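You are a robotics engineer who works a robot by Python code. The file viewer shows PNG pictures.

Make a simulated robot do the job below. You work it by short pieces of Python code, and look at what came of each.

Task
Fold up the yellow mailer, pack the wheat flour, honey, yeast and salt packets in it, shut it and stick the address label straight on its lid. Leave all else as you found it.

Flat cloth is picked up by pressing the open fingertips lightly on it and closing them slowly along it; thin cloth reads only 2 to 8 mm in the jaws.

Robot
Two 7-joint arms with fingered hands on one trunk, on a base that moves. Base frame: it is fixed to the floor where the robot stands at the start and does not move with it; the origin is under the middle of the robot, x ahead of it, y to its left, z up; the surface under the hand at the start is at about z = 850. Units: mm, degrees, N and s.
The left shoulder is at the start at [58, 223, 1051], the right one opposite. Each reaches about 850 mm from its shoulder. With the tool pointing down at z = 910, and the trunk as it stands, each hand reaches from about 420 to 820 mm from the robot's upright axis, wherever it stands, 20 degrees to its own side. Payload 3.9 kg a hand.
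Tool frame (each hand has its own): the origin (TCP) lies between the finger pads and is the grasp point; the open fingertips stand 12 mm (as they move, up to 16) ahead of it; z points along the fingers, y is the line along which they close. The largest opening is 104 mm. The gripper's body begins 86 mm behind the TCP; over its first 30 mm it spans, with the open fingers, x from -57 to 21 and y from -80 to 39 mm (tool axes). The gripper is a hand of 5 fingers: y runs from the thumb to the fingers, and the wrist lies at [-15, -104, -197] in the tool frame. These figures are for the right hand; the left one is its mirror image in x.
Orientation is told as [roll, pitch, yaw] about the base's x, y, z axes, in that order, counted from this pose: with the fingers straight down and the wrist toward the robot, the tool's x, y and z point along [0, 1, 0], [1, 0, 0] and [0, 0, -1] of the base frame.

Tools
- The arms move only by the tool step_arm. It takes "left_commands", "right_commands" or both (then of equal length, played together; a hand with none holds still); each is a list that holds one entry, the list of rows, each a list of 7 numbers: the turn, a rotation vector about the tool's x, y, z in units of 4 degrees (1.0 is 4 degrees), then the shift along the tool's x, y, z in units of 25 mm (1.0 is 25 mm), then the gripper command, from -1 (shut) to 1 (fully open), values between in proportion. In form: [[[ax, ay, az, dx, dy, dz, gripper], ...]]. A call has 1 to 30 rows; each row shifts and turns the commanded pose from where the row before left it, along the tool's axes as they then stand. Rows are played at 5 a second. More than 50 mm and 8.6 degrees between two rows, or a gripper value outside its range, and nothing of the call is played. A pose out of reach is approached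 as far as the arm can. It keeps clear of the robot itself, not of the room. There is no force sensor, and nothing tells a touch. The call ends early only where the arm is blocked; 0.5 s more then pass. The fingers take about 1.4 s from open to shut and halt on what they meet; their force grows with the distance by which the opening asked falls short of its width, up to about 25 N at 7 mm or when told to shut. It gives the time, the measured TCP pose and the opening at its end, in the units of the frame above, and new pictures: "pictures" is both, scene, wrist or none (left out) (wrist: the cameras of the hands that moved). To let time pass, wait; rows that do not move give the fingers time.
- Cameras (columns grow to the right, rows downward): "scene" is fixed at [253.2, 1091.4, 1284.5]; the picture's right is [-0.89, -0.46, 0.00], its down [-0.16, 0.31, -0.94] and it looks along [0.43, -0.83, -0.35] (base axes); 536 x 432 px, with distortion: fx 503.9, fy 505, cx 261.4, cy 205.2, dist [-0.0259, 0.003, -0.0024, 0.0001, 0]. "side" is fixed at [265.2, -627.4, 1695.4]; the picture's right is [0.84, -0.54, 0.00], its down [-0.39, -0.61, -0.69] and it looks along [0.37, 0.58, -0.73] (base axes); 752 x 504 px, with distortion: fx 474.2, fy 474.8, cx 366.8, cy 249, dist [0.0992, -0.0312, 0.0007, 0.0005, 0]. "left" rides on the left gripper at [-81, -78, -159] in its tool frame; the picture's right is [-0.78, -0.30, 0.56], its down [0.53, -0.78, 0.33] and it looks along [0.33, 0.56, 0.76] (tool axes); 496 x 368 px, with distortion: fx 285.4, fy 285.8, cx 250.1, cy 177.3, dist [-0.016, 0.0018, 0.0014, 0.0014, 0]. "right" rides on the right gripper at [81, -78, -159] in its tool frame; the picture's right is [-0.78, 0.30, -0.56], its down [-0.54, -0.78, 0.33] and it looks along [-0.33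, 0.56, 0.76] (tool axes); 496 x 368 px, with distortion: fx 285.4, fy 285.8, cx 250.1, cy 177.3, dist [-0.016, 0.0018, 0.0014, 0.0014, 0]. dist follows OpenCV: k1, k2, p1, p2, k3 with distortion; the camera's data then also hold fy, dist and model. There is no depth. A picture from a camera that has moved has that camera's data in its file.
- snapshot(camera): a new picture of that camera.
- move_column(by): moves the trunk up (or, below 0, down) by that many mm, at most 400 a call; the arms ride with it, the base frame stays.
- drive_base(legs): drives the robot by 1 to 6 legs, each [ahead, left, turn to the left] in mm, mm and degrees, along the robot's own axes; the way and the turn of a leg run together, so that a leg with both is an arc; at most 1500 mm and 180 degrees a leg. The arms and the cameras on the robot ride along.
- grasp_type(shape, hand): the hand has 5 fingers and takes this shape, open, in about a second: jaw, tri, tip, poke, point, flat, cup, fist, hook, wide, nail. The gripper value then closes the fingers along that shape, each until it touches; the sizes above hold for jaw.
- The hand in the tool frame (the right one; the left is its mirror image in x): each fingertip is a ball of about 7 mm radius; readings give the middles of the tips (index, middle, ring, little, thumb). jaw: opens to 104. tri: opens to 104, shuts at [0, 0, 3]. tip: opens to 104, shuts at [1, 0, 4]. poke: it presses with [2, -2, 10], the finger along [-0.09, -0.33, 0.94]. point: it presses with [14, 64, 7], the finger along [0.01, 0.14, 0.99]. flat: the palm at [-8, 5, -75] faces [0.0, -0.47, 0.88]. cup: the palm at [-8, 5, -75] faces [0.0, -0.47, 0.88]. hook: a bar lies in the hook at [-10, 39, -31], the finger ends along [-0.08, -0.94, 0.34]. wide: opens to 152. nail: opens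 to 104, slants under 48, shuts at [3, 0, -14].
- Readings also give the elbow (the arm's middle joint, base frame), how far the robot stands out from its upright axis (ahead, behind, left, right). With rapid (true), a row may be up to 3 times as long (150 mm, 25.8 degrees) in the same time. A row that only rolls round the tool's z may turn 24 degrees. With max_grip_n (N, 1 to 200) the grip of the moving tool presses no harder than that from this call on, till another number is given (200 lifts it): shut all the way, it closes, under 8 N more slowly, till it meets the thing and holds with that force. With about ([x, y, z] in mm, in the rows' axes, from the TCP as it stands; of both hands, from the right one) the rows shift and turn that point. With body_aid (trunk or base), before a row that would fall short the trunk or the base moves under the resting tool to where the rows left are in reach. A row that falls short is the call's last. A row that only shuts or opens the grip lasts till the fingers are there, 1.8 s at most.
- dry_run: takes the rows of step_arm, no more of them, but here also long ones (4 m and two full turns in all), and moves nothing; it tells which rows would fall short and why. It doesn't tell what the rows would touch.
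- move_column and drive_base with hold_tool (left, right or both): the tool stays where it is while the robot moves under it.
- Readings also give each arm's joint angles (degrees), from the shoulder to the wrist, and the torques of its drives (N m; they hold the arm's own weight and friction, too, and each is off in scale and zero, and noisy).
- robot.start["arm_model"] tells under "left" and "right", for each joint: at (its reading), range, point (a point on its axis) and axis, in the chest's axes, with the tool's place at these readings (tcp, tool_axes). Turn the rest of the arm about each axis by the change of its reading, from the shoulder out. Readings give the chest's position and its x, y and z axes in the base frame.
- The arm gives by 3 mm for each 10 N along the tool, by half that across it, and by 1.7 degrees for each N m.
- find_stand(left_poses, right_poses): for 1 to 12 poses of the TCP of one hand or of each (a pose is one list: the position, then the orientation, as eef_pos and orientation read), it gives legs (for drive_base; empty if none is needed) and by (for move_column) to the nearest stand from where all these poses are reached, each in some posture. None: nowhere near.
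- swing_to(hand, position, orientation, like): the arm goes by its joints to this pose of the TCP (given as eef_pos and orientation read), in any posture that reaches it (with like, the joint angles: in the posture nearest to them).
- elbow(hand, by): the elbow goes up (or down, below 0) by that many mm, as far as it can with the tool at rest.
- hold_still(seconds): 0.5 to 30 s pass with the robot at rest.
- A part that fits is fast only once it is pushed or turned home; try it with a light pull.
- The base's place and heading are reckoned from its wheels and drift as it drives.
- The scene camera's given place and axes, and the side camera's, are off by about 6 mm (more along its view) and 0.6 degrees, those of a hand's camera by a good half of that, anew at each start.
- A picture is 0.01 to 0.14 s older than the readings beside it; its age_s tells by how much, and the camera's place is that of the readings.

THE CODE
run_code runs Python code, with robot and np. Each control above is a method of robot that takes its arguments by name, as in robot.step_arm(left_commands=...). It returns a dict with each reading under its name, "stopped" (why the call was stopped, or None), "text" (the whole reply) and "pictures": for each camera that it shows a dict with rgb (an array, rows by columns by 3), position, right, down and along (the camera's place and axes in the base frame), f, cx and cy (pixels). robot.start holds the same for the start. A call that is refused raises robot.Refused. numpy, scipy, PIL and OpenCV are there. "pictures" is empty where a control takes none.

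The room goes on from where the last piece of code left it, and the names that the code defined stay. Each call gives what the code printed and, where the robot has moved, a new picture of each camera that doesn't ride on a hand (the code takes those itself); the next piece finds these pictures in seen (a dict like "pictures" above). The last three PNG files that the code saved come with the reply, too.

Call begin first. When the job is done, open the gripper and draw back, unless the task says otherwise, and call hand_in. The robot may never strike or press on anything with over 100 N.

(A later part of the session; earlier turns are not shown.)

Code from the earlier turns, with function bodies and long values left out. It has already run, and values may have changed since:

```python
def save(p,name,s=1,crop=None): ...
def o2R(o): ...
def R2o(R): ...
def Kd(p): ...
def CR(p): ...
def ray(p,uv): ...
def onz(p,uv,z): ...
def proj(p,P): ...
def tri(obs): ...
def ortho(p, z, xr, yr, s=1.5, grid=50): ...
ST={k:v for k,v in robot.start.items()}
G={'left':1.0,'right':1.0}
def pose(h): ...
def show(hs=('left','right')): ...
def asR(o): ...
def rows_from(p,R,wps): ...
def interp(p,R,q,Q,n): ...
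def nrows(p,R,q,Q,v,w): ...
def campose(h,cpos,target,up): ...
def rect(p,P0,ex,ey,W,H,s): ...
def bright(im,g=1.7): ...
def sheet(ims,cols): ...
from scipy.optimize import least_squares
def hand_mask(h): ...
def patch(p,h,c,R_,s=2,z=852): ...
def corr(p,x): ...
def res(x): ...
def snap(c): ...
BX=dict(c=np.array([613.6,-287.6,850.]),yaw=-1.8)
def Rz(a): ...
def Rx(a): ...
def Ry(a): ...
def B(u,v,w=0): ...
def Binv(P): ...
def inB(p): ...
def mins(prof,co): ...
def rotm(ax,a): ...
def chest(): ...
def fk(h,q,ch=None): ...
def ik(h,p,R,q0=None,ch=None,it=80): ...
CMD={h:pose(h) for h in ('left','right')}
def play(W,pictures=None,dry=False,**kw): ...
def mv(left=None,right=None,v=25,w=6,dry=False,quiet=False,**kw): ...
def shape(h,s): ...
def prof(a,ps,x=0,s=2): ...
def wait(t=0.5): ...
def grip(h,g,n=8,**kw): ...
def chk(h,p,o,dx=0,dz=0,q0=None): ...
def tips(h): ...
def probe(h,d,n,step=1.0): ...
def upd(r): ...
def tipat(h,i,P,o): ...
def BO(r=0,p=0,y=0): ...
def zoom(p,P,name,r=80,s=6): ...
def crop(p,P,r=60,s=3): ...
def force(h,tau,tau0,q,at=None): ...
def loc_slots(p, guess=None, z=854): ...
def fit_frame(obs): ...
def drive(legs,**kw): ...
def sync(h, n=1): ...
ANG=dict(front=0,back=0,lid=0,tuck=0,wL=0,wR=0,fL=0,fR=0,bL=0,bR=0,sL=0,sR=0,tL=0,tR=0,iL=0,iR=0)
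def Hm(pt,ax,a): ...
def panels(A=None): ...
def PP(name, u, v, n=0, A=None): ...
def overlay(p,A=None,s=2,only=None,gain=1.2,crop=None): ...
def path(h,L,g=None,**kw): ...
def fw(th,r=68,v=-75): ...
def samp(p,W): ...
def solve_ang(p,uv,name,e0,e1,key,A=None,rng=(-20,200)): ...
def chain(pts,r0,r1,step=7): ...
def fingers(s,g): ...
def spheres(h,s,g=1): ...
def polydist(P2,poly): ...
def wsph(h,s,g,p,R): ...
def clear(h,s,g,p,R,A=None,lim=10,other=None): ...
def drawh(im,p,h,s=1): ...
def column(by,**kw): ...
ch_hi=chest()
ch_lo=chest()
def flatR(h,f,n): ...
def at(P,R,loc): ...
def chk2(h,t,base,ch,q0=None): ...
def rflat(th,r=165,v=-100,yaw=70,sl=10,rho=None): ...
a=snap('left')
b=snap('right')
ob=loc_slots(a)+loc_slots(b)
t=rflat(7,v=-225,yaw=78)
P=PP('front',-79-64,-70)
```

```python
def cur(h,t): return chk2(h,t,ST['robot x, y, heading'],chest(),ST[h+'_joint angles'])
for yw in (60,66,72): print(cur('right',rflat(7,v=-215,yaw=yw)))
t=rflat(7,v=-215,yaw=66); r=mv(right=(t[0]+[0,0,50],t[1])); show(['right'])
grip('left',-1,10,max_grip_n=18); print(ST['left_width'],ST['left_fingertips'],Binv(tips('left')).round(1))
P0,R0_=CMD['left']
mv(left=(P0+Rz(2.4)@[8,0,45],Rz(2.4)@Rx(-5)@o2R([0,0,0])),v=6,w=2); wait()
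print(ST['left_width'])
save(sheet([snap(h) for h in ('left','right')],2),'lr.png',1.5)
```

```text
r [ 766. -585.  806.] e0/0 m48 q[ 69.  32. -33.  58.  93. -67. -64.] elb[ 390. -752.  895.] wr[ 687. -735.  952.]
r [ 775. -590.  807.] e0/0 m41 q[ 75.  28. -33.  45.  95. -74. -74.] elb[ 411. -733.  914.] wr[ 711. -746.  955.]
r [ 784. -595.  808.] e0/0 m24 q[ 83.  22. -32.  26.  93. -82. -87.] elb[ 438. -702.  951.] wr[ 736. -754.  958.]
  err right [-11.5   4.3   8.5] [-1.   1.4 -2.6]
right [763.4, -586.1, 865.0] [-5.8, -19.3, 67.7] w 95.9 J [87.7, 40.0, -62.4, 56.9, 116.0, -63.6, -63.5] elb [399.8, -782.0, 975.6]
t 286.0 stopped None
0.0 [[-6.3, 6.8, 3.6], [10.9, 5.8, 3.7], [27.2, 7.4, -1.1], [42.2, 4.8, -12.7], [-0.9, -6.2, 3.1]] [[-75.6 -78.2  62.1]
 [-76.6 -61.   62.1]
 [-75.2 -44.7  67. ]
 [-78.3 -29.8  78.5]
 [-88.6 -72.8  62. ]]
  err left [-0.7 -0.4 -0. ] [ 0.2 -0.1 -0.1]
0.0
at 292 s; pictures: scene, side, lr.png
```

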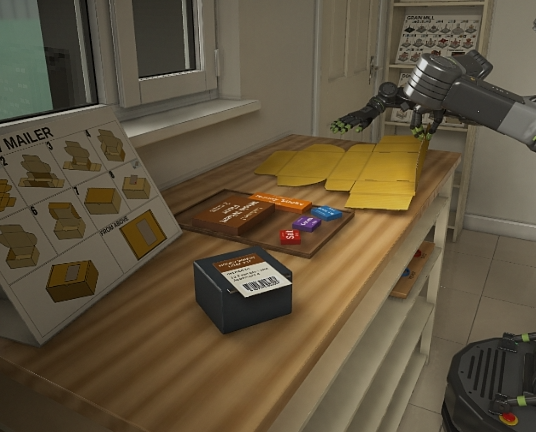

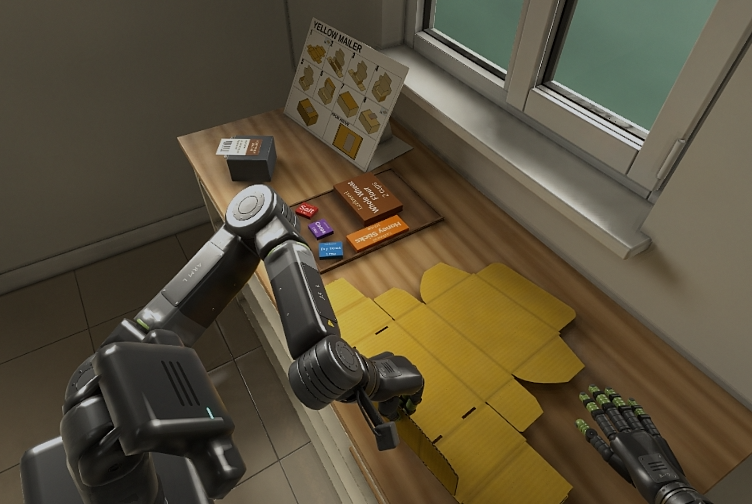

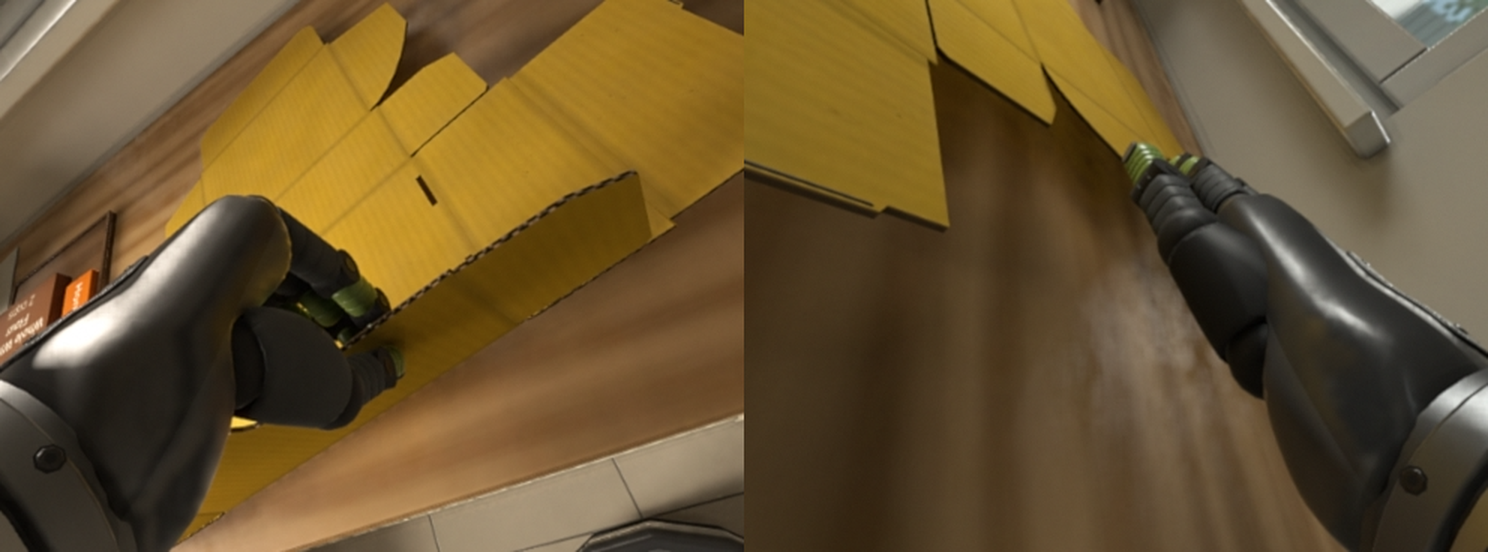

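```python
KEYS=set(robot.start.keys())
def notes(r):
    out=[l for l in r['text'].split('\n') if l.strip() and l.split(':')[0] not in KEYS and not l.startswith('at ')]
    return ' | '.join(out)
def play(W,pictures=None,dry=False,**kw):
    n=max(len(w) for w in W.values())
    for h in W: W[h]=list(W[h])+[W[h][-1]]*(n-len(W[h]))
    r=None
    for i in range(0,n,30):
        a={h+'_commands':[rows_from(*CMD[h],w[i:i+30])] for h,w in W.items()}
        if dry:
            r=robot.dry_run(**a); print(r['text'][:600]); return r
        d=robot.dry_run(**a)['text']
        if not d.startswith('every row is in reach'):
            print('DRY:',d[:500])
            if not FORCE[0]: raise RuntimeError('not in reach')
        r=upd(robot.step_arm(**a,**kw))
        for h,w in W.items(): l=w[min(n,i+30)-1]; G[h]=l[2]; CMD[h]=(np.array(l[0]),np.array(l[1]))
        nt=notes(r)
        if r['stopped'] or nt: print('NOTE',r['stopped'],nt)
        if r['stopped']:
            wait(0.5)
            for h in W: CMD[h]=pose(h)
            raise RuntimeError('stopped')
    return r
FORCE=[False]
sync('right')
mv(left=(P0+Rz(2.4)@[12,4,70],Rz(2.4)@Rx(-9)@o2R([0,2,0])),v=6,w=2); wait(1)
a=snap('left');b=snap('right');c=snap('side')
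save(sheet([a,b],2),'lr.png',1.5); save(c,'s.png',3,(400,230,680,504))
```

```text
NOTE None left joints allow a turn about the tool's z of: [240.0, -120.0]
  err left [-1.2  0.2  0.8] [ 0.1  0.  -0.1]
at 295 s; pictures: scene, side, lr.png, s.png
```

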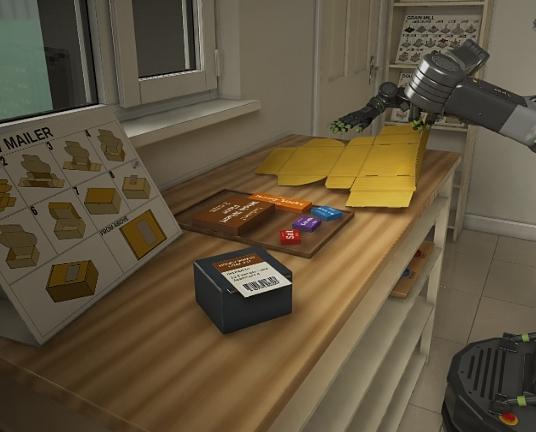

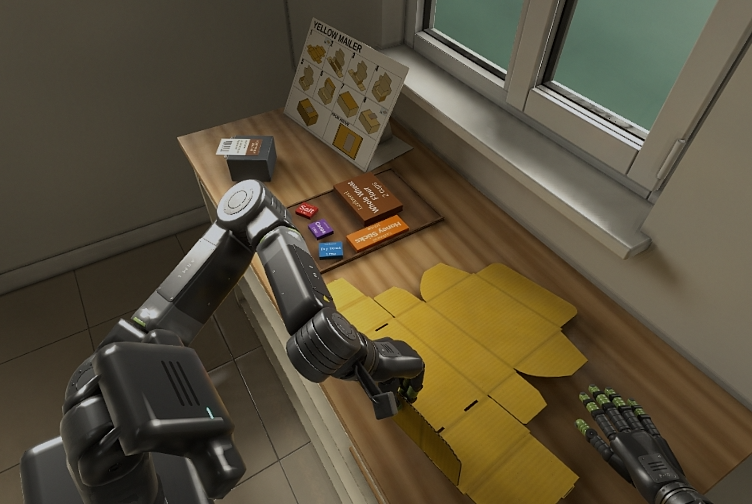

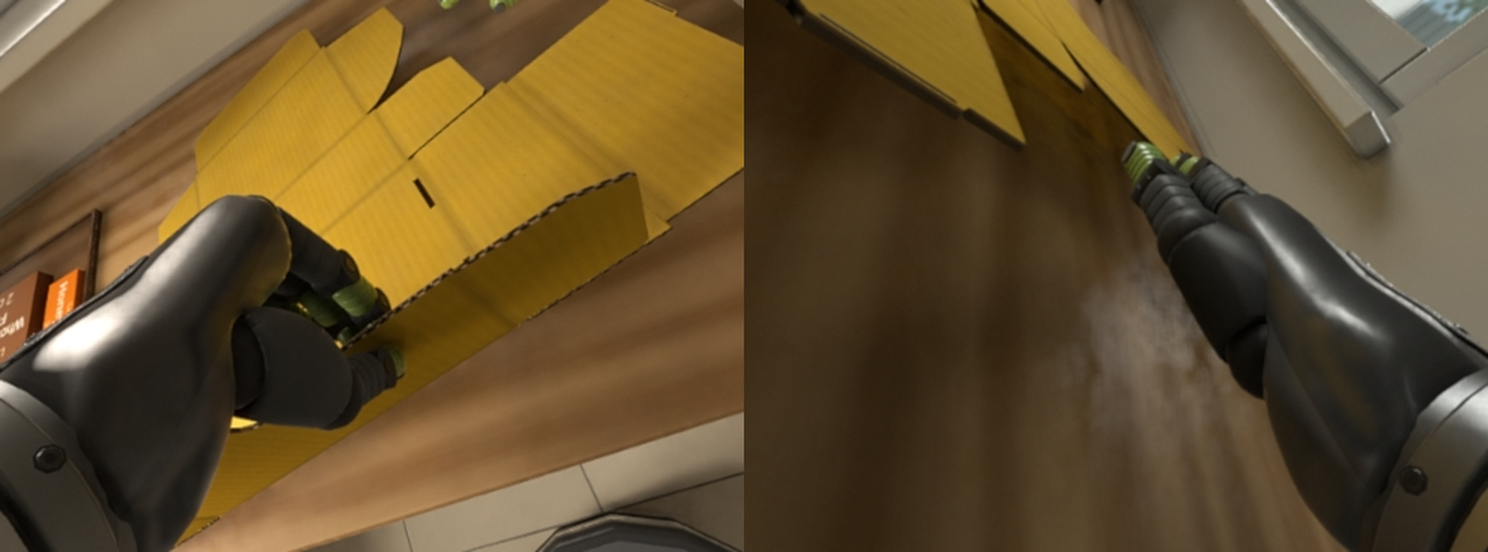

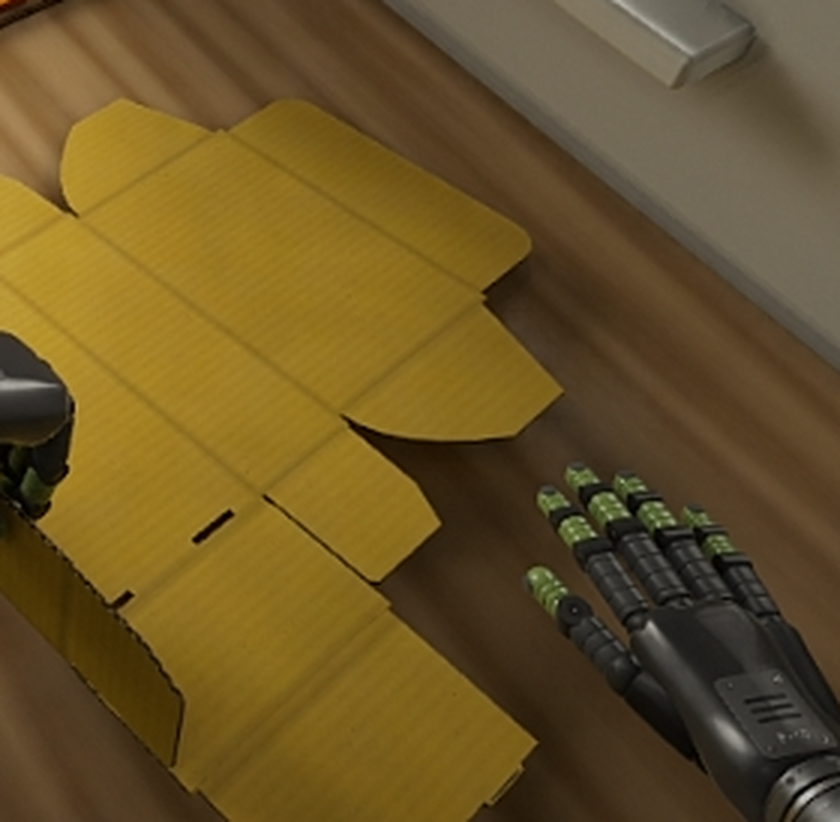

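```python
def sc(u,v): return (400+u/3,230+v/3)
for nm,ua,uc in [('wing far',(384,8),sc(563,393)),('wing near',(403,25),sc(516,435)),('wing root',(369,113),sc(343,416)),('lid corner',(323,48),sc(485,295)),('ear',(449,56),sc(440,523)),('ear2',(485,89),sc(378,583)),('slot',(424,194),sc(213,527))]:
    X,e=tri([(a,np.array(ua)/1.5),(c,uc)]); print(nm,Binv(X).round(1),e)
X,e=tri([(b,((1025-744)/1.5,142/1.5)),(c,sc(536,743))]); print('side corner',Binv(X).round(1),e)
print(Binv(tips('right')).round(1))
```

```text
wing far [ 300.2 -166.2   41.2] [array([-0.7,  0. ]), array([0.3, 0.6])]
wing near [ 248.  -169.9   47.5] [array([-1.1, -0. ]), array([0.3, 0.9])]
wing root [ 177.  -101.2   40.5] [array([-1.1,  0. ]), array([0.4, 0.8])]
lid corner [332.9 -88.2  24.9] [array([-0.8,  0.1]), array([0.4, 0.6])]
ear [ 159.2 -182.7   59.3] [array([-1.1, -0.2]), array([0.2, 0.9])]
ear2 [ 100.8 -187.1   64.1] [array([-1.3, -0.4]), array([0., 1.])]
slot [  54.6 -110.4   52.5] [array([-1.4, -0.3]), array([0.1, 1. ])]
side corner [  93.9 -285.5   83.4] [array([0.2, 0.1]), array([ 0., -0.])]
[[ 213.8 -210.2   68.9]
 [ 238.5 -210.3   68.4]
 [ 253.6 -228.1   72.4]
 [ 261.6 -260.2   78.5]
 [ 167.9 -236.6   73.3]]
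at 295 s; pictures: none, as the robot has not moved
```

```python
KEYS|={"left joints allow a turn about the tool's z of","right joints allow a turn about the tool's z of"}
def rf(P,yaw=66,sl=10,rho=0):
    Rr=Ry(-rho); f=Rr@np.array([np.cos(np.radians(yaw)),np.sin(np.radians(yaw)),-np.tan(np.radians(sl))]); R=flatR('right',f,Rr@[0,0,-1])
    return at(P,R,(-12,106,-19))
print(ST['right_fingertips'])
mv(right=rf(B(232,-205,25)),v=12); mv(right=rf(B(232,-205,12)),v=5); wait(); print(Binv(tips('right')).round(1)); show(['right'])
mv(right=rf(B(250,-90,12)),v=10); wait(); print(Binv(tips('right')).round(1)); show(['right'])
save(sheet([snap(h) for h in ('left','right')],2),'lr.png',1.5)
```

```text
[[10.7, 96.4, -25.0], [-11.3, 105.9, -18.8], [-33.0, 97.9, -23.6], [-55.1, 75.6, -35.9], [39.3, 57.2, -46.7]]
  err right [ 0.9 -1.5  0.9] [-0.1  0.  -0.1]
  err right [ 0.2 -2.5  1.8] [-0.1 -0.1 -0.1]
[[ 207.3 -207.4   16.9]
 [ 231.9 -206.4   13.9]
 [ 248.  -223.6   16. ]
 [ 257.9 -255.4   20.9]
 [ 163.3 -235.9   25.5]]
right [756.4, -582.8, 815.0] [0.0, -17.9, 68.3] w 95.9 J [83.7, 35.5, -61.7, 47.8, 117.3, -68.2, -68.9] elb [406.1, -760.7, 962.7]
t 297.2 stopped None
  err right [ 1.9 -2.6  0.4] [-0.1  0.  -0.1]
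[[ 226.6  -93.4   14.9]
 [ 251.2  -92.4   11.9]
 [ 267.3 -109.6   14. ]
 [ 277.2 -141.4   18.9]
 [ 182.6 -121.9   23.5]]
right [770.9, -468.1, 813.0] [0.0, -17.9, 68.3] w 95.9 J [84.9, 25.7, -65.3, 50.3, 112.3, -59.1, -59.2] elb [433.3, -710.9, 960.0]
t 300.8 stopped None
at 301 s; pictures: scene, side, lr.png
```

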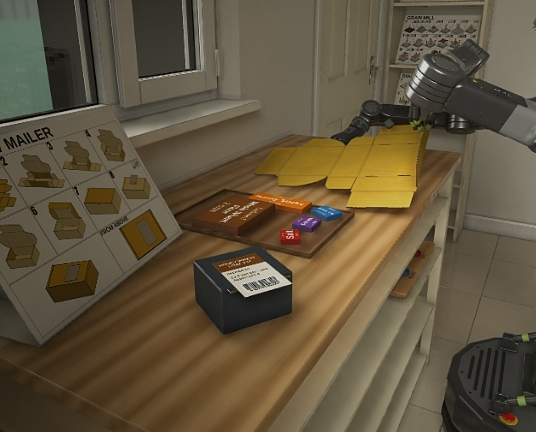

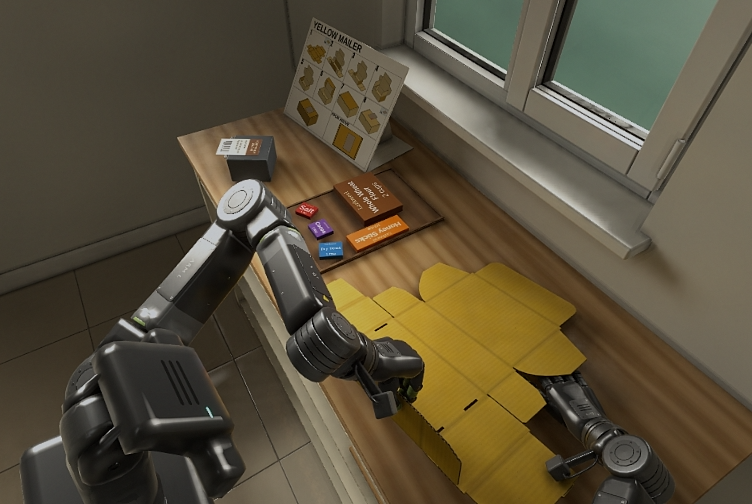

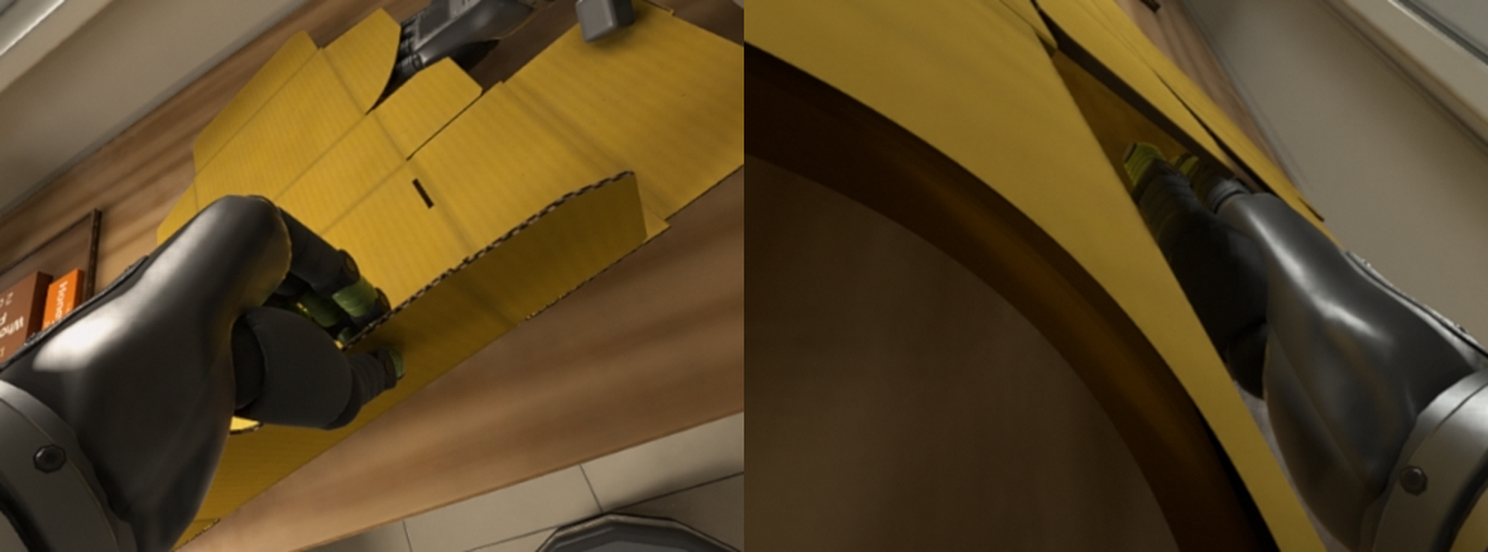

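```python
mv(left=(P0+[0,0,2],R0_),v=6,w=2); wait()
grip('left',-0.3,5)
mv(left=(P0+[0,0,65],None,-0.3),v=12)
mv(left=(B(0,45,130),BO(0,0,-75),1)); wait()
a=snap('left'); ob=loc_slots(a); print(ob)
save(sheet([overlay(x,dict(back=8),s=1.5) for x in (a,snap('right'))],2),'lr.png')
```

```text
err left [1.2 0.7 0.4] [0.3 0.2 0.1]
  err left [-2.   1.3 -1.2] [0.4 0.3 0. ]
  err left [-0.6 -0.1 -0.7] [0.1 0.  0. ]
[((-41.5, -115.7), (np.float64(532.2480823540325), np.float64(-429.5363510721997)), 0.83), ((-41.5, 115.7), (np.float64(505.5580560810957), np.float64(-180.0059948539905)), 0.68), ((41.5, -115.7), (np.float64(618.1752772522377), np.float64(-422.3940051460094)), 0.66), ((41.5, 115.7), (np.float64(588.4852509793009), np.float64(-169.53031559446694)), 0.76)]
at 312 s; pictures: scene, side, lr.png
```

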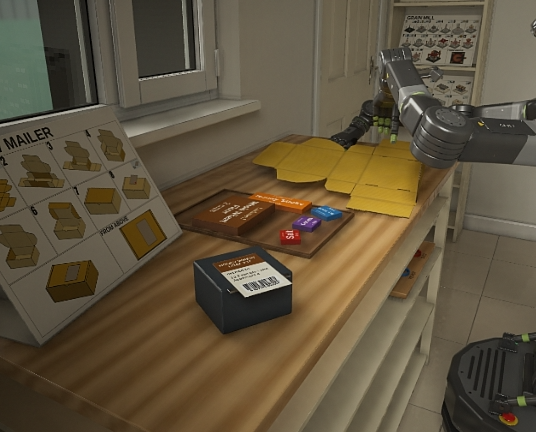

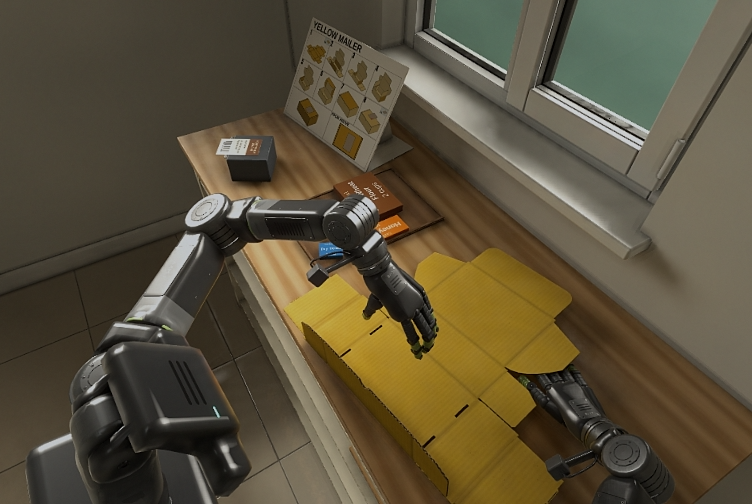

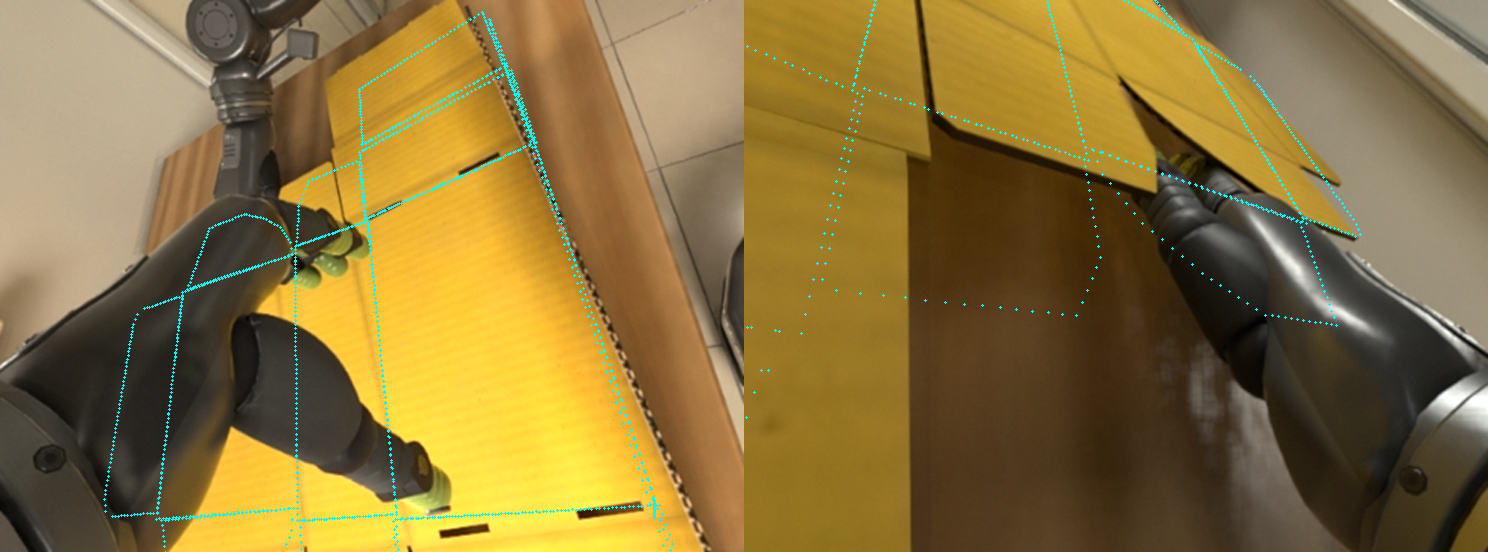

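```python
BX['c'][:2]=[559,-298]; BX['yaw']=6.5
mv(left=(B(8,35,40),BO(0,0,-78),1),v=15); mv(left=(B(8,35,4),),v=4); wait()
a=snap('left'); ob=loc_slots(a); print(ob); fit_frame(ob); print(Binv(tips('left')).round(1),Binv(tips('right')).round(1))
save(sheet([overlay(x,dict(back=12),s=1.5) for x in (a,snap('right'))],2),'lr.png')
```

```text
err left [-0.2 -1.3 -3.2] [ 0.3 -0.1 -0.1]
  err left [ 1.1 -0.8  6.7] [-0.9 -1.1  0.1]
[((-41.5, -115.7), (np.float64(531.031046489035), np.float64(-407.320863739816)), 0.67), ((41.5, -115.7), (np.float64(609.4975105101918), np.float64(-396.92499699707975)), 0.77)]
fit [ 555.1 -287.4] 7.55 res [[1.9, 0.3], [-1.9, -0.3]]
[[ 16.9 -35.4   9.4]
 [ 34.3 -32.6   9.2]
 [ 50.3 -29.1  13.2]
 [ 64.5 -23.4  31.4]
 [  0.8  81.2   7. ]] [[ 220.  -130.4    8.7]
 [ 245.1 -129.4   12.5]
 [ 259.6 -148.6   13.9]
 [ 266.6 -181.2   18.9]
 [ 172.4 -152.7   23.1]]
at 317 s; pictures: scene, side, lr.png
```

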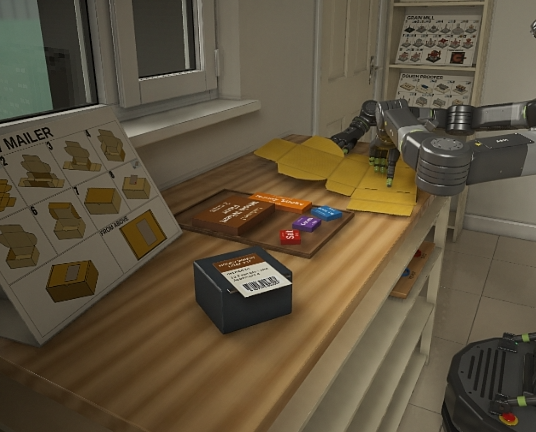

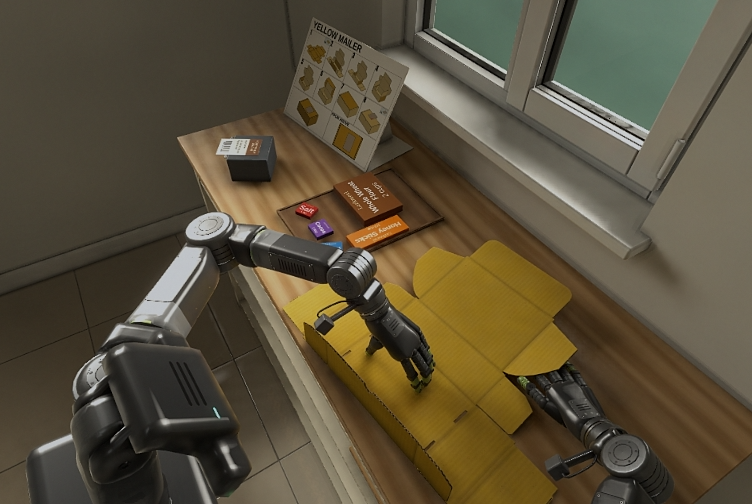

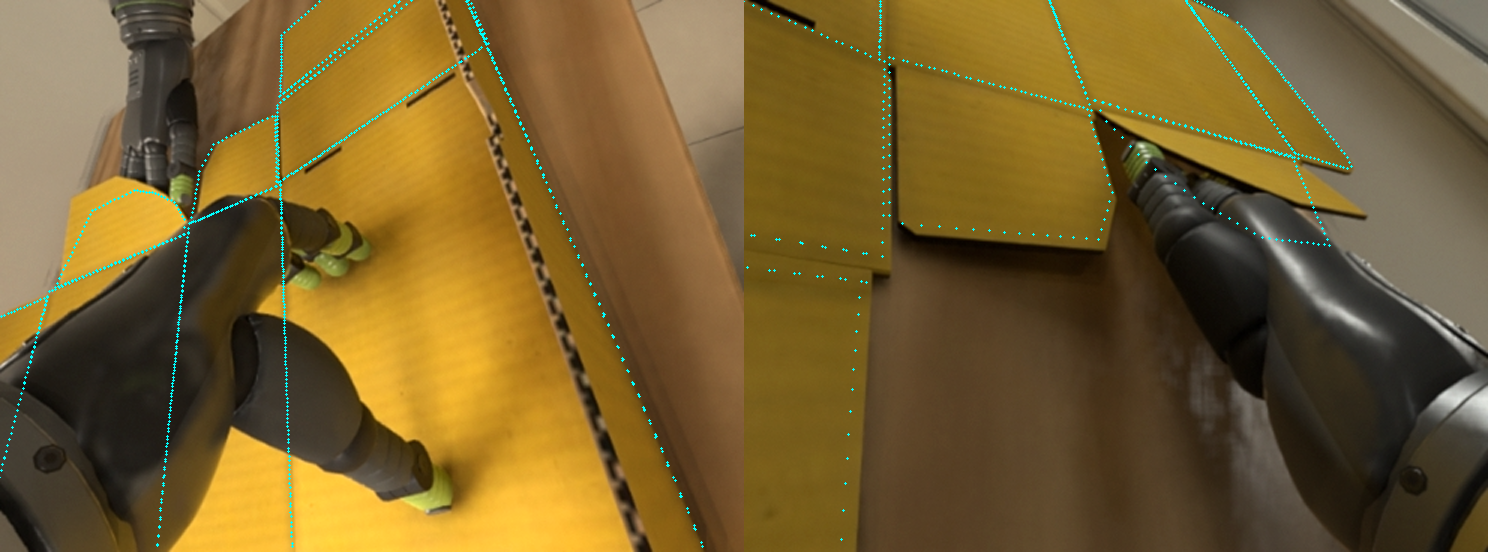

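```python
BX['c'][:2]=[553.5,-287.6]; BX['yaw']=7.3
def rflat(th,r=160,v=-85,yaw=72,sl=4,rho=None,lid=0,off=-12):
    rho=min(th,60) if rho is None else rho
    Rr=Ry(-rho); f=Rr@np.array([np.cos(np.radians(yaw)),np.sin(np.radians(yaw)),-np.tan(np.radians(sl))]); R=flatR('right',f,Rr@[0,0,-1])
    return at(PP('lid',79+r,v,off,dict(back=th,lid=lid)),R,(-12,106,-19))
oth=('left','jaw',1,*pose('left'))
for th,v,sl,yw in [(16,-120,9,62),(24,-100,6,66),(32,-85,4,72),(50,-85,4,72),(70,-85,4,72),(85,-85,4,72)]:
    t=rflat(th,v=v,sl=sl,yaw=yw); print(th,cur('right',t)); print('   ',clear('right','flat',1,*t,dict(back=th),lim=5,other=oth))
for th,l in [(60,20),(70,20),(80,20)]: print(th,l,clear('left','jaw',1,*pose('left'),dict(back=th,lid=l),lim=25))
```

```text
16 r [ 775. -458.  820.] e0/0 m46 q[ 69.  23. -37.  64.  90. -59. -65.] elb[ 409. -704.  877.] wr[ 692. -621.  949.]
    [(-9.0, 'wR', 'ring'), (-8.9, 'wR', 'middle'), (-8.5, 'wR', 'index'), (-8.2, 'wR', 'little'), (-7.2, 'bR', 'thumb'), (2.4, 'wR', 'thumb'), (3.9, 'lid', 'index')]
24 r [ 784. -438.  835.] e0/0 m42 q[ 68.  19. -31.  62.  91. -59. -77.] elb[ 412. -684.  867.] wr[ 696. -613.  944.]
    [(-9.5, 'wR', 'middle'), (-9.2, 'bR', 'thumb'), (-8.8, 'wR', 'index'), (-8.8, 'wR', 'ring'), (-8.7, 'wR', 'little'), (-3.4, 'wR', 'thumb'), (-3.2, 'lid', 'index'), (-2.6, 'lid', 'middle'), (2.9, 'lid', 'ring'), (3.4, 'back', 'thumb')]
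32 r [ 793. -424.  856.] e0/0 m39 q[ 69.  16. -27.  58.  93. -63. -91.] elb[ 421. -665.  873.] wr[ 708. -608.  951.]
    [(-9.5, 'wR', 'index'), (-9.5, 'wR', 'little'), (-9.3, 'wR', 'ring'), (-8.8, 'wR', 'middle'), (-7.5, 'lid', 'index'), (-6.7, 'lid', 'middle'), (-4.3, 'wR', 'palm'), (-2.9, 'wR', 'thumb'), (-2.6, 'lid', 'ring'), (-2.3, 'bR', 'thumb'), (2.5, 'back', 'thumb'), (4.3, 'lid', 'thumb')]
50 r [ 785. -425.  899.] e0/0 m39 q[  63.   16.  -20.   70.   93.  -58. -102.] elb[ 402. -670.  844.] wr[ 677. -612.  957.]
    [(-9.5, 'wR', 'index'), (-9.5, 'wR', 'little'), (-9.3, 'wR', 'ring'), (-8.8, 'wR', 'middle'), (-7.5, 'lid', 'index'), (-6.7, 'lid', 'middle'), (-4.3, 'wR', 'palm'), (-2.9, 'wR', 'thumb'), (-2.6, 'lid', 'ring'), (-2.3, 'bR', 'thumb'), (2.5, 'back', 'thumb'), (4.1, 'iR', 'cam'), (4.3, 'lid', 'thumb')]
70 r [ 751. -430.  935.] e0/0 m42 q[  57.   19.  -17.   84.   93.  -55. -104.] elb[ 379. -684.  821.] wr[ 635. -618.  969.]
    [(-9.3, 'wR', 'little'), (-9.0, 'wR', 'ring'), (-8.8, 'wR', 'middle'), (-8.5, 'lid', 'index'), (-8.1, 'lid', 'middle'), (-6.1, 'wR', 'index'), (-3.5, 'wR', 'thumb'), (-0.9, 'lid', 'ring'), (-0.8, 'wR', 'palm'), (3.3, 'back', 'thumb'), (3.5, 'lid', 'thumb'), (3.6, 'bR', 'thumb')]
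85 r [ 711. -435.  947.] e0/0 m47 q[ 54.  24. -19.  95.  93. -52. -96.] elb[ 358. -714.  815.] wr[ 595. -623.  981.]
    [(-10.3, 'wR', 'little'), (-9.4, 'lid', 'middle'), (-9.2, 'wR', 'ring'), (-8.3, 'lid', 'index'), (-7.0, 'wR', 'middle'), (0.6, 'wR', 'index'), (1.4, 'wR', 'palm'), (1.5, 'lid', 'ring')]
60 20 [(-2.5, 'base', 'thumb'), (-1.4, 'base', 'middle'), (-0.6, 'base', 'index'), (0.3, 'table', 'thumb'), (1.4, 'table', 'middle'), (2.2, 'table', 'index'), (2.8, 'base', 'ring'), (5.6, 'table', 'ring'), (17.3, 'back', 'little'), (19.9, 'back', 'ring'), (21.9, 'base', 'little'), (24.7, 'table', 'little')]
70 20 [(-2.5, 'base', 'thumb'), (-1.4, 'base', 'middle'), (-0.6, 'base', 'index'), (0.3, 'table', 'thumb'), (1.4, 'table', 'middle'), (2.2, 'table', 'index'), (2.8, 'base', 'ring'), (5.6, 'table', 'ring'), (13.4, 'back', 'little'), (19.8, 'back', 'ring'), (21.9, 'base', 'little'), (24.7, 'table', 'little')]
80 20 [(-2.5, 'base', 'thumb'), (-1.4, 'base', 'middle'), (-0.6, 'base', 'index'), (0.3, 'table', 'thumb'), (1.4, 'table', 'middle'), (2.2, 'table', 'index'), (2.8, 'base', 'ring'), (5.6, 'table', 'ring'), (8.8, 'back', 'little'), (12.7, 'wL', 'wrist'), (15.9, 'lid', 'wrist'), (18.2, 'lid', 'palm'), (19.0, 'back', 'ring'), (19.5, 'tuck', 'wrist'), (20.2, 'lid', 'little'), (21.9, 'base', 'little'), (23.5, 'back', 'palm'), (24.7, 'table', 'little')]
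at 317 s; pictures: none, as the robot has not moved
```

```python
for th,v,sl,yw in [(20,-120,7,62),(27,-100,3,66),(35,-82,0,70),(50,-82,0,70)]:
    mv(right=rflat(th,v=v,sl=sl,yaw=yw,off=-18,rho=min(th-5,40)),v=8,w=3); print(th,ST['right_elbow'],ST['right_joint angles'],Binv(tips('left'))[[0,4]].round(1).tolist())
    if ST['right_elbow'][2]<905: print('elbow low'); break
wait()
a=snap('left'); print(loc_slots(a))
save(sheet([overlay(x,dict(back=40,lid=15),s=1.5) for x in (a,snap('right'))],2),'lr.png'); save(overlay(snap('scene'),dict(back=40,lid=15),3,crop=(220,50,480,230)),'s.png')
```

```text
err right [ 0.6 -1.4  2. ] [ 0.   0.2 -0.4]
20 [411.8, -739.1, 924.2] [78.3, 31.0, -58.5, 63.8, 111.4, -47.6, -67.7] [[18.2, -35.5, 9.1], [2.4, 78.6, 8.0]]
  err right [-0.6 -5.2  1.6] [ 0.7  0.4 -0. ]
27 [413.5, -722.5, 906.2] [75.4, 27.3, -52.1, 60.2, 116.0, -49.1, -82.7] [[18.9, -35.4, 8.6], [1.4, 77.8, 6.6]]
  err right [ 0.2 -4.6  2.1] [ 0.1  0.5 -0. ]
35 [417.1, -701.5, 904.3] [75.1, 23.7, -49.0, 56.5, 119.9, -51.3, -96.4] [[16.6, -33.9, 9.7], [-0.4, 79.3, 7.7]]
elbow low
[((41.5, -115.7), (np.float64(612.5316612493291), np.float64(-390.4223390840437)), 0.61)]
at 323 s; pictures: scene, side, lr.png, s.png
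```

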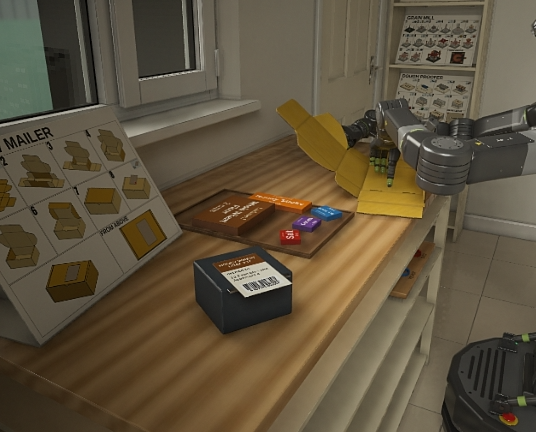

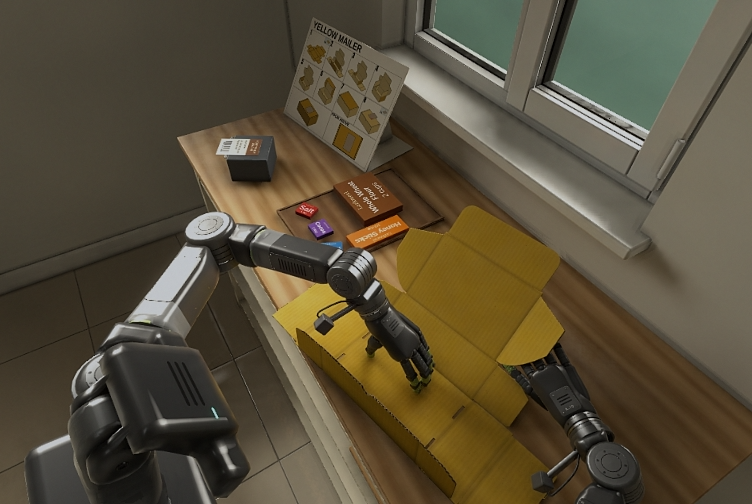

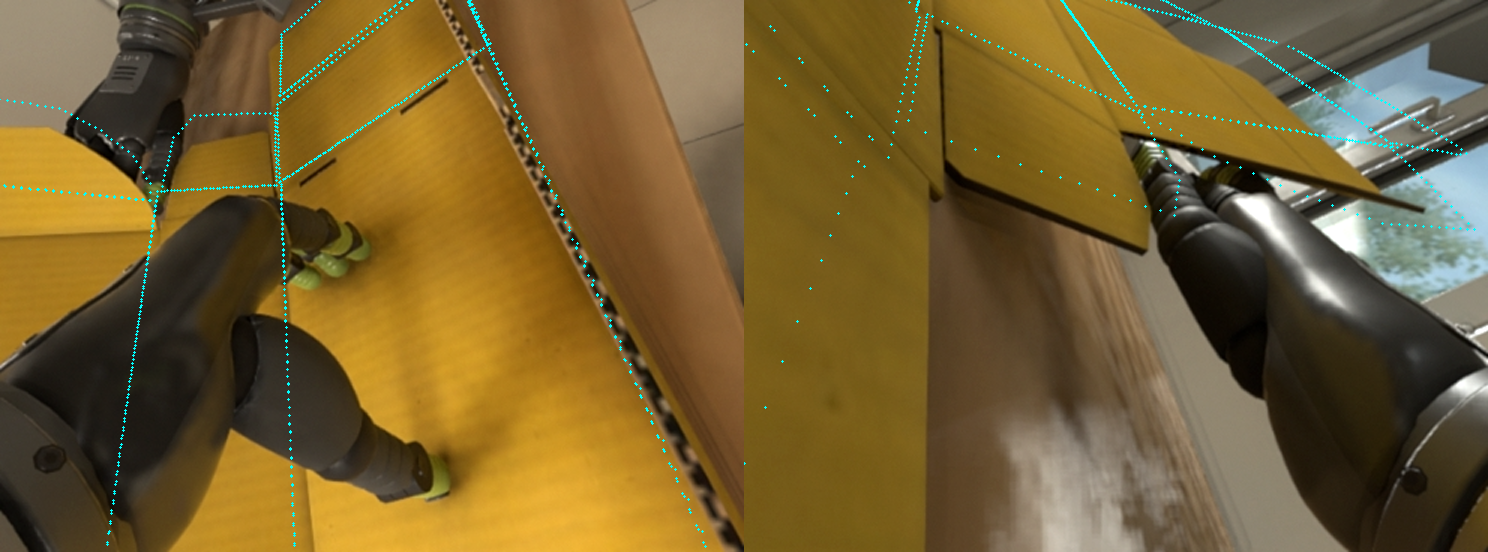

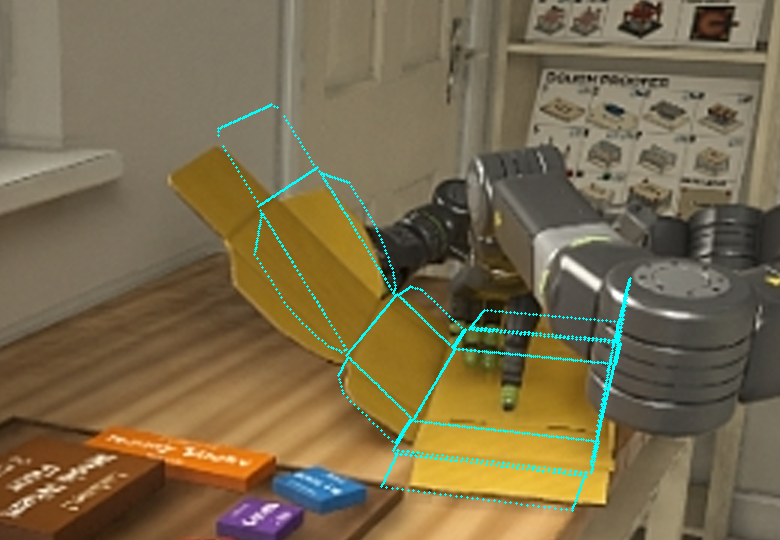

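```python
def fitpts(obs,free,frame=True,apply=True):
    c0=BX['c'].copy(); y0=BX['yaw']; x0=np.r_[[c0[0],c0[1],y0] if frame else [],[ANG[k] for k in free]]
    def setx(x):
        if frame: BX['c'][:2]=x[:2]; BX['yaw']=x[2]
        return dict(zip(free,x[3 if frame else 0:]))
    def f(x):
        A=setx(x); return np.r_[np.concatenate([proj(p,PP(n,*uv3[:2],uv3[2] if len(uv3)>2 else 0,A))[0]-uv for p,uv,n,uv3 in obs]),(x-x0)*0.01]
    s=least_squares(f,x0,loss='soft_l1',f_scale=2); A=setx(s.x)
    print('frame',BX['c'].round(1),round(BX['yaw'],1),{k:round(v,1) for k,v in A.items()},'res',np.hypot(*s.fun[:2*len(obs)].reshape(-1,2).T).round(1))
    if apply: ANG.update(A)
    else: BX['c'][:]=c0; BX['yaw']=y0
    return A
b=snap('right'); c=snap('side'); d=snap('scene')
U=lambda u,v,s=1.5,o=(0,0): np.array([(u+.5)/s-.5+o[0],(v+.5)/s-.5+o[1]])
ANG.update(back=35,lid=5,wR=20)
fitpts([(a,U(318,172),'base',(41.5,-115.7,1.5)),(a,U(424,97),'base',(-41.5,-115.7,1.5)),(a,U(158,230),'lid',(165,-111.5)),
 (d,U(413,485,3,(220,50)),'iL',(73,293)),(d,U(607,505,3,(220,50)),'iL',(-73,293)),
 (c,np.array([273,315]),'iL',(-73,293)),(c,np.array([499,360]),'lid',(165,-111.5)),(c,np.array([543,290]),'lid',(315,-111.5)),(c,np.array([445,236]),'lid',(315,111.5)),
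 (c,np.array([564,332]),'wR',(283,-185)),(b,U(1424-744,210),'wR',(283,-185)),(b,U(1122-744,133),'lid',(165,-111.5))],['back','lid','wR'])
print(Binv(tips('right')).round(1)); print(clear('right','flat',1,*pose('right'),lim=6))
save(sheet([overlay(x,s=1.5) for x in (a,b)],2),'lr.png'); save(overlay(c,s=2,crop=(250,180,680,504)),'s.png')
```

```text
frame [ 550.1 -286.2  851.5] 11.1 {'back': np.float64(30.0), 'lid': np.float64(13.9), 'wR': np.float64(29.6)} res [2.2 2.3 2.3 2.9 2.8 1.1 4.1 5.8 2.3 3.8 0.8 1.3]
[[ 196.3 -104.2   63.8]
 [ 213.  -103.1   84.7]
 [ 230.6 -119.5   89.3]
 [ 238.9 -151.6   95.4]
 [ 155.9 -134.3   51.4]]
[(-5.3, 'bR', 'thumb'), (-1.2, 'lid', 'index'), (-1.2, 'wR', 'index'), (1.3, 'wR', 'thumb'), (3.8, 'wR', 'middle'), (4.0, 'lid', 'middle')]
at 325 s; pictures: lr.png, s.png
```

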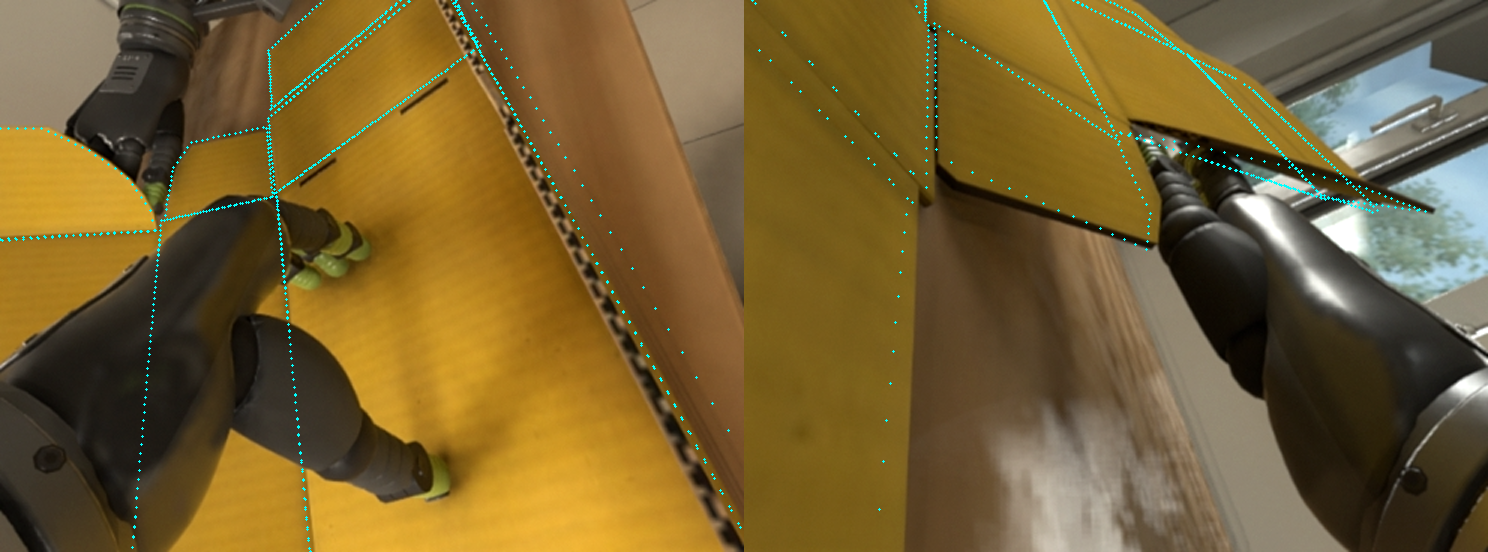

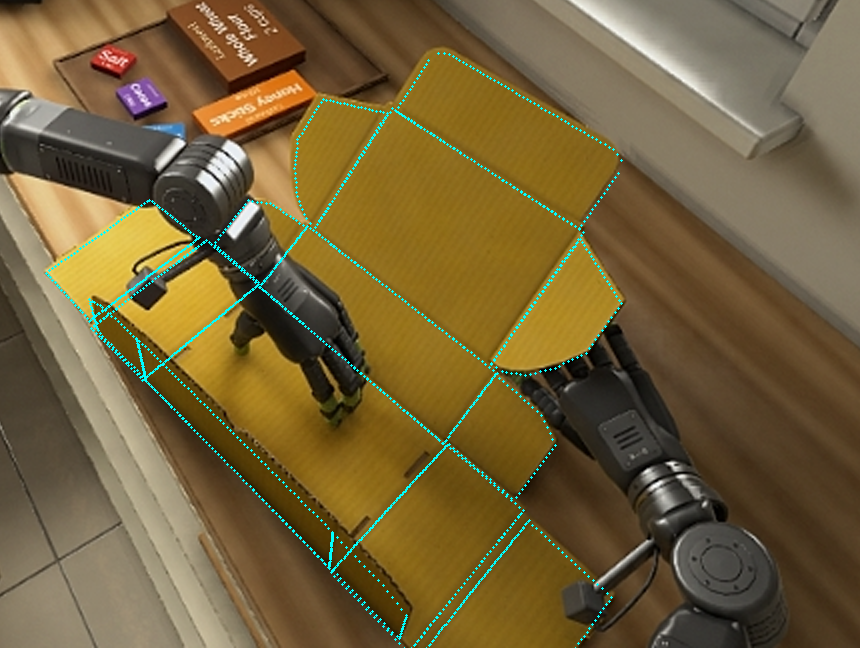

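```python
def elbow(h,by):
    r=upd(robot.elbow(hand=h,by=by)); nt=notes(r)
    if r['stopped'] or nt: print('NOTE',r['stopped'],nt)
    print(h,'elbow',ST[h+'_elbow'],ST[h+'_joint angles'])
elbow('right',50)
for th in (44,52,60):
    mv(right=rflat(th,r=172,v=-100,sl=-3,yaw=68,off=-18,rho=min(th-5,45)),v=8,w=3); print(th,ST['right_elbow'],ST['right_joint angles'],Binv(tips('left'))[[0,4]].round(1).tolist())
    if ST['right_elbow'][2]<915: print('elbow low'); break
wait()
a=snap('left'); print(loc_slots(a)); b=snap('right'); c=snap('side')
save(sheet([overlay(x,dict(back=53,lid=15),s=1.5) for x in (a,b)],2),'lr.png'); save(overlay(snap('scene'),dict(back=53,lid=15),3,crop=(220,50,480,230)),'s.png')
```

```text
right elbow [428.0, -726.2, 953.0] [85.5, 28.6, -74.4, 56.9, 147.1, -42.5, -106.8]
  err right [-0.7  0.2  0.1] [-0.3 -0.1 -0. ]
44 [434.9, -696.1, 929.6] [81.0, 23.3, -60.2, 48.8, 144.1, -51.4, -119.0] [[16.9, -36.7, 9.7], [8.2, 76.9, 9.1]]
  err right [ 0.2 -3.2  0.5] [-0.2  0.1 -0.1]
52 [423.9, -711.9, 919.4] [78.1, 25.3, -55.0, 55.3, 141.5, -49.3, -121.4] [[16.9, -36.7, 9.7], [8.2, 76.9, 9.1]]
  err right [ 0.5 -1.5  1.3] [-0.   0.  -0.2]
60 [415.6, -730.1, 918.8] [77.3, 29.3, -55.2, 63.6, 140.3, -45.9, -116.9] [[17.0, -36.8, 9.8], [8.2, 76.8, 9.0]]
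[((41.5, -115.7), (np.float64(613.238526713125), np.float64(-388.7795881415328)), 0.61)]
at 333 s; pictures: scene, side, lr.png, s.png
```

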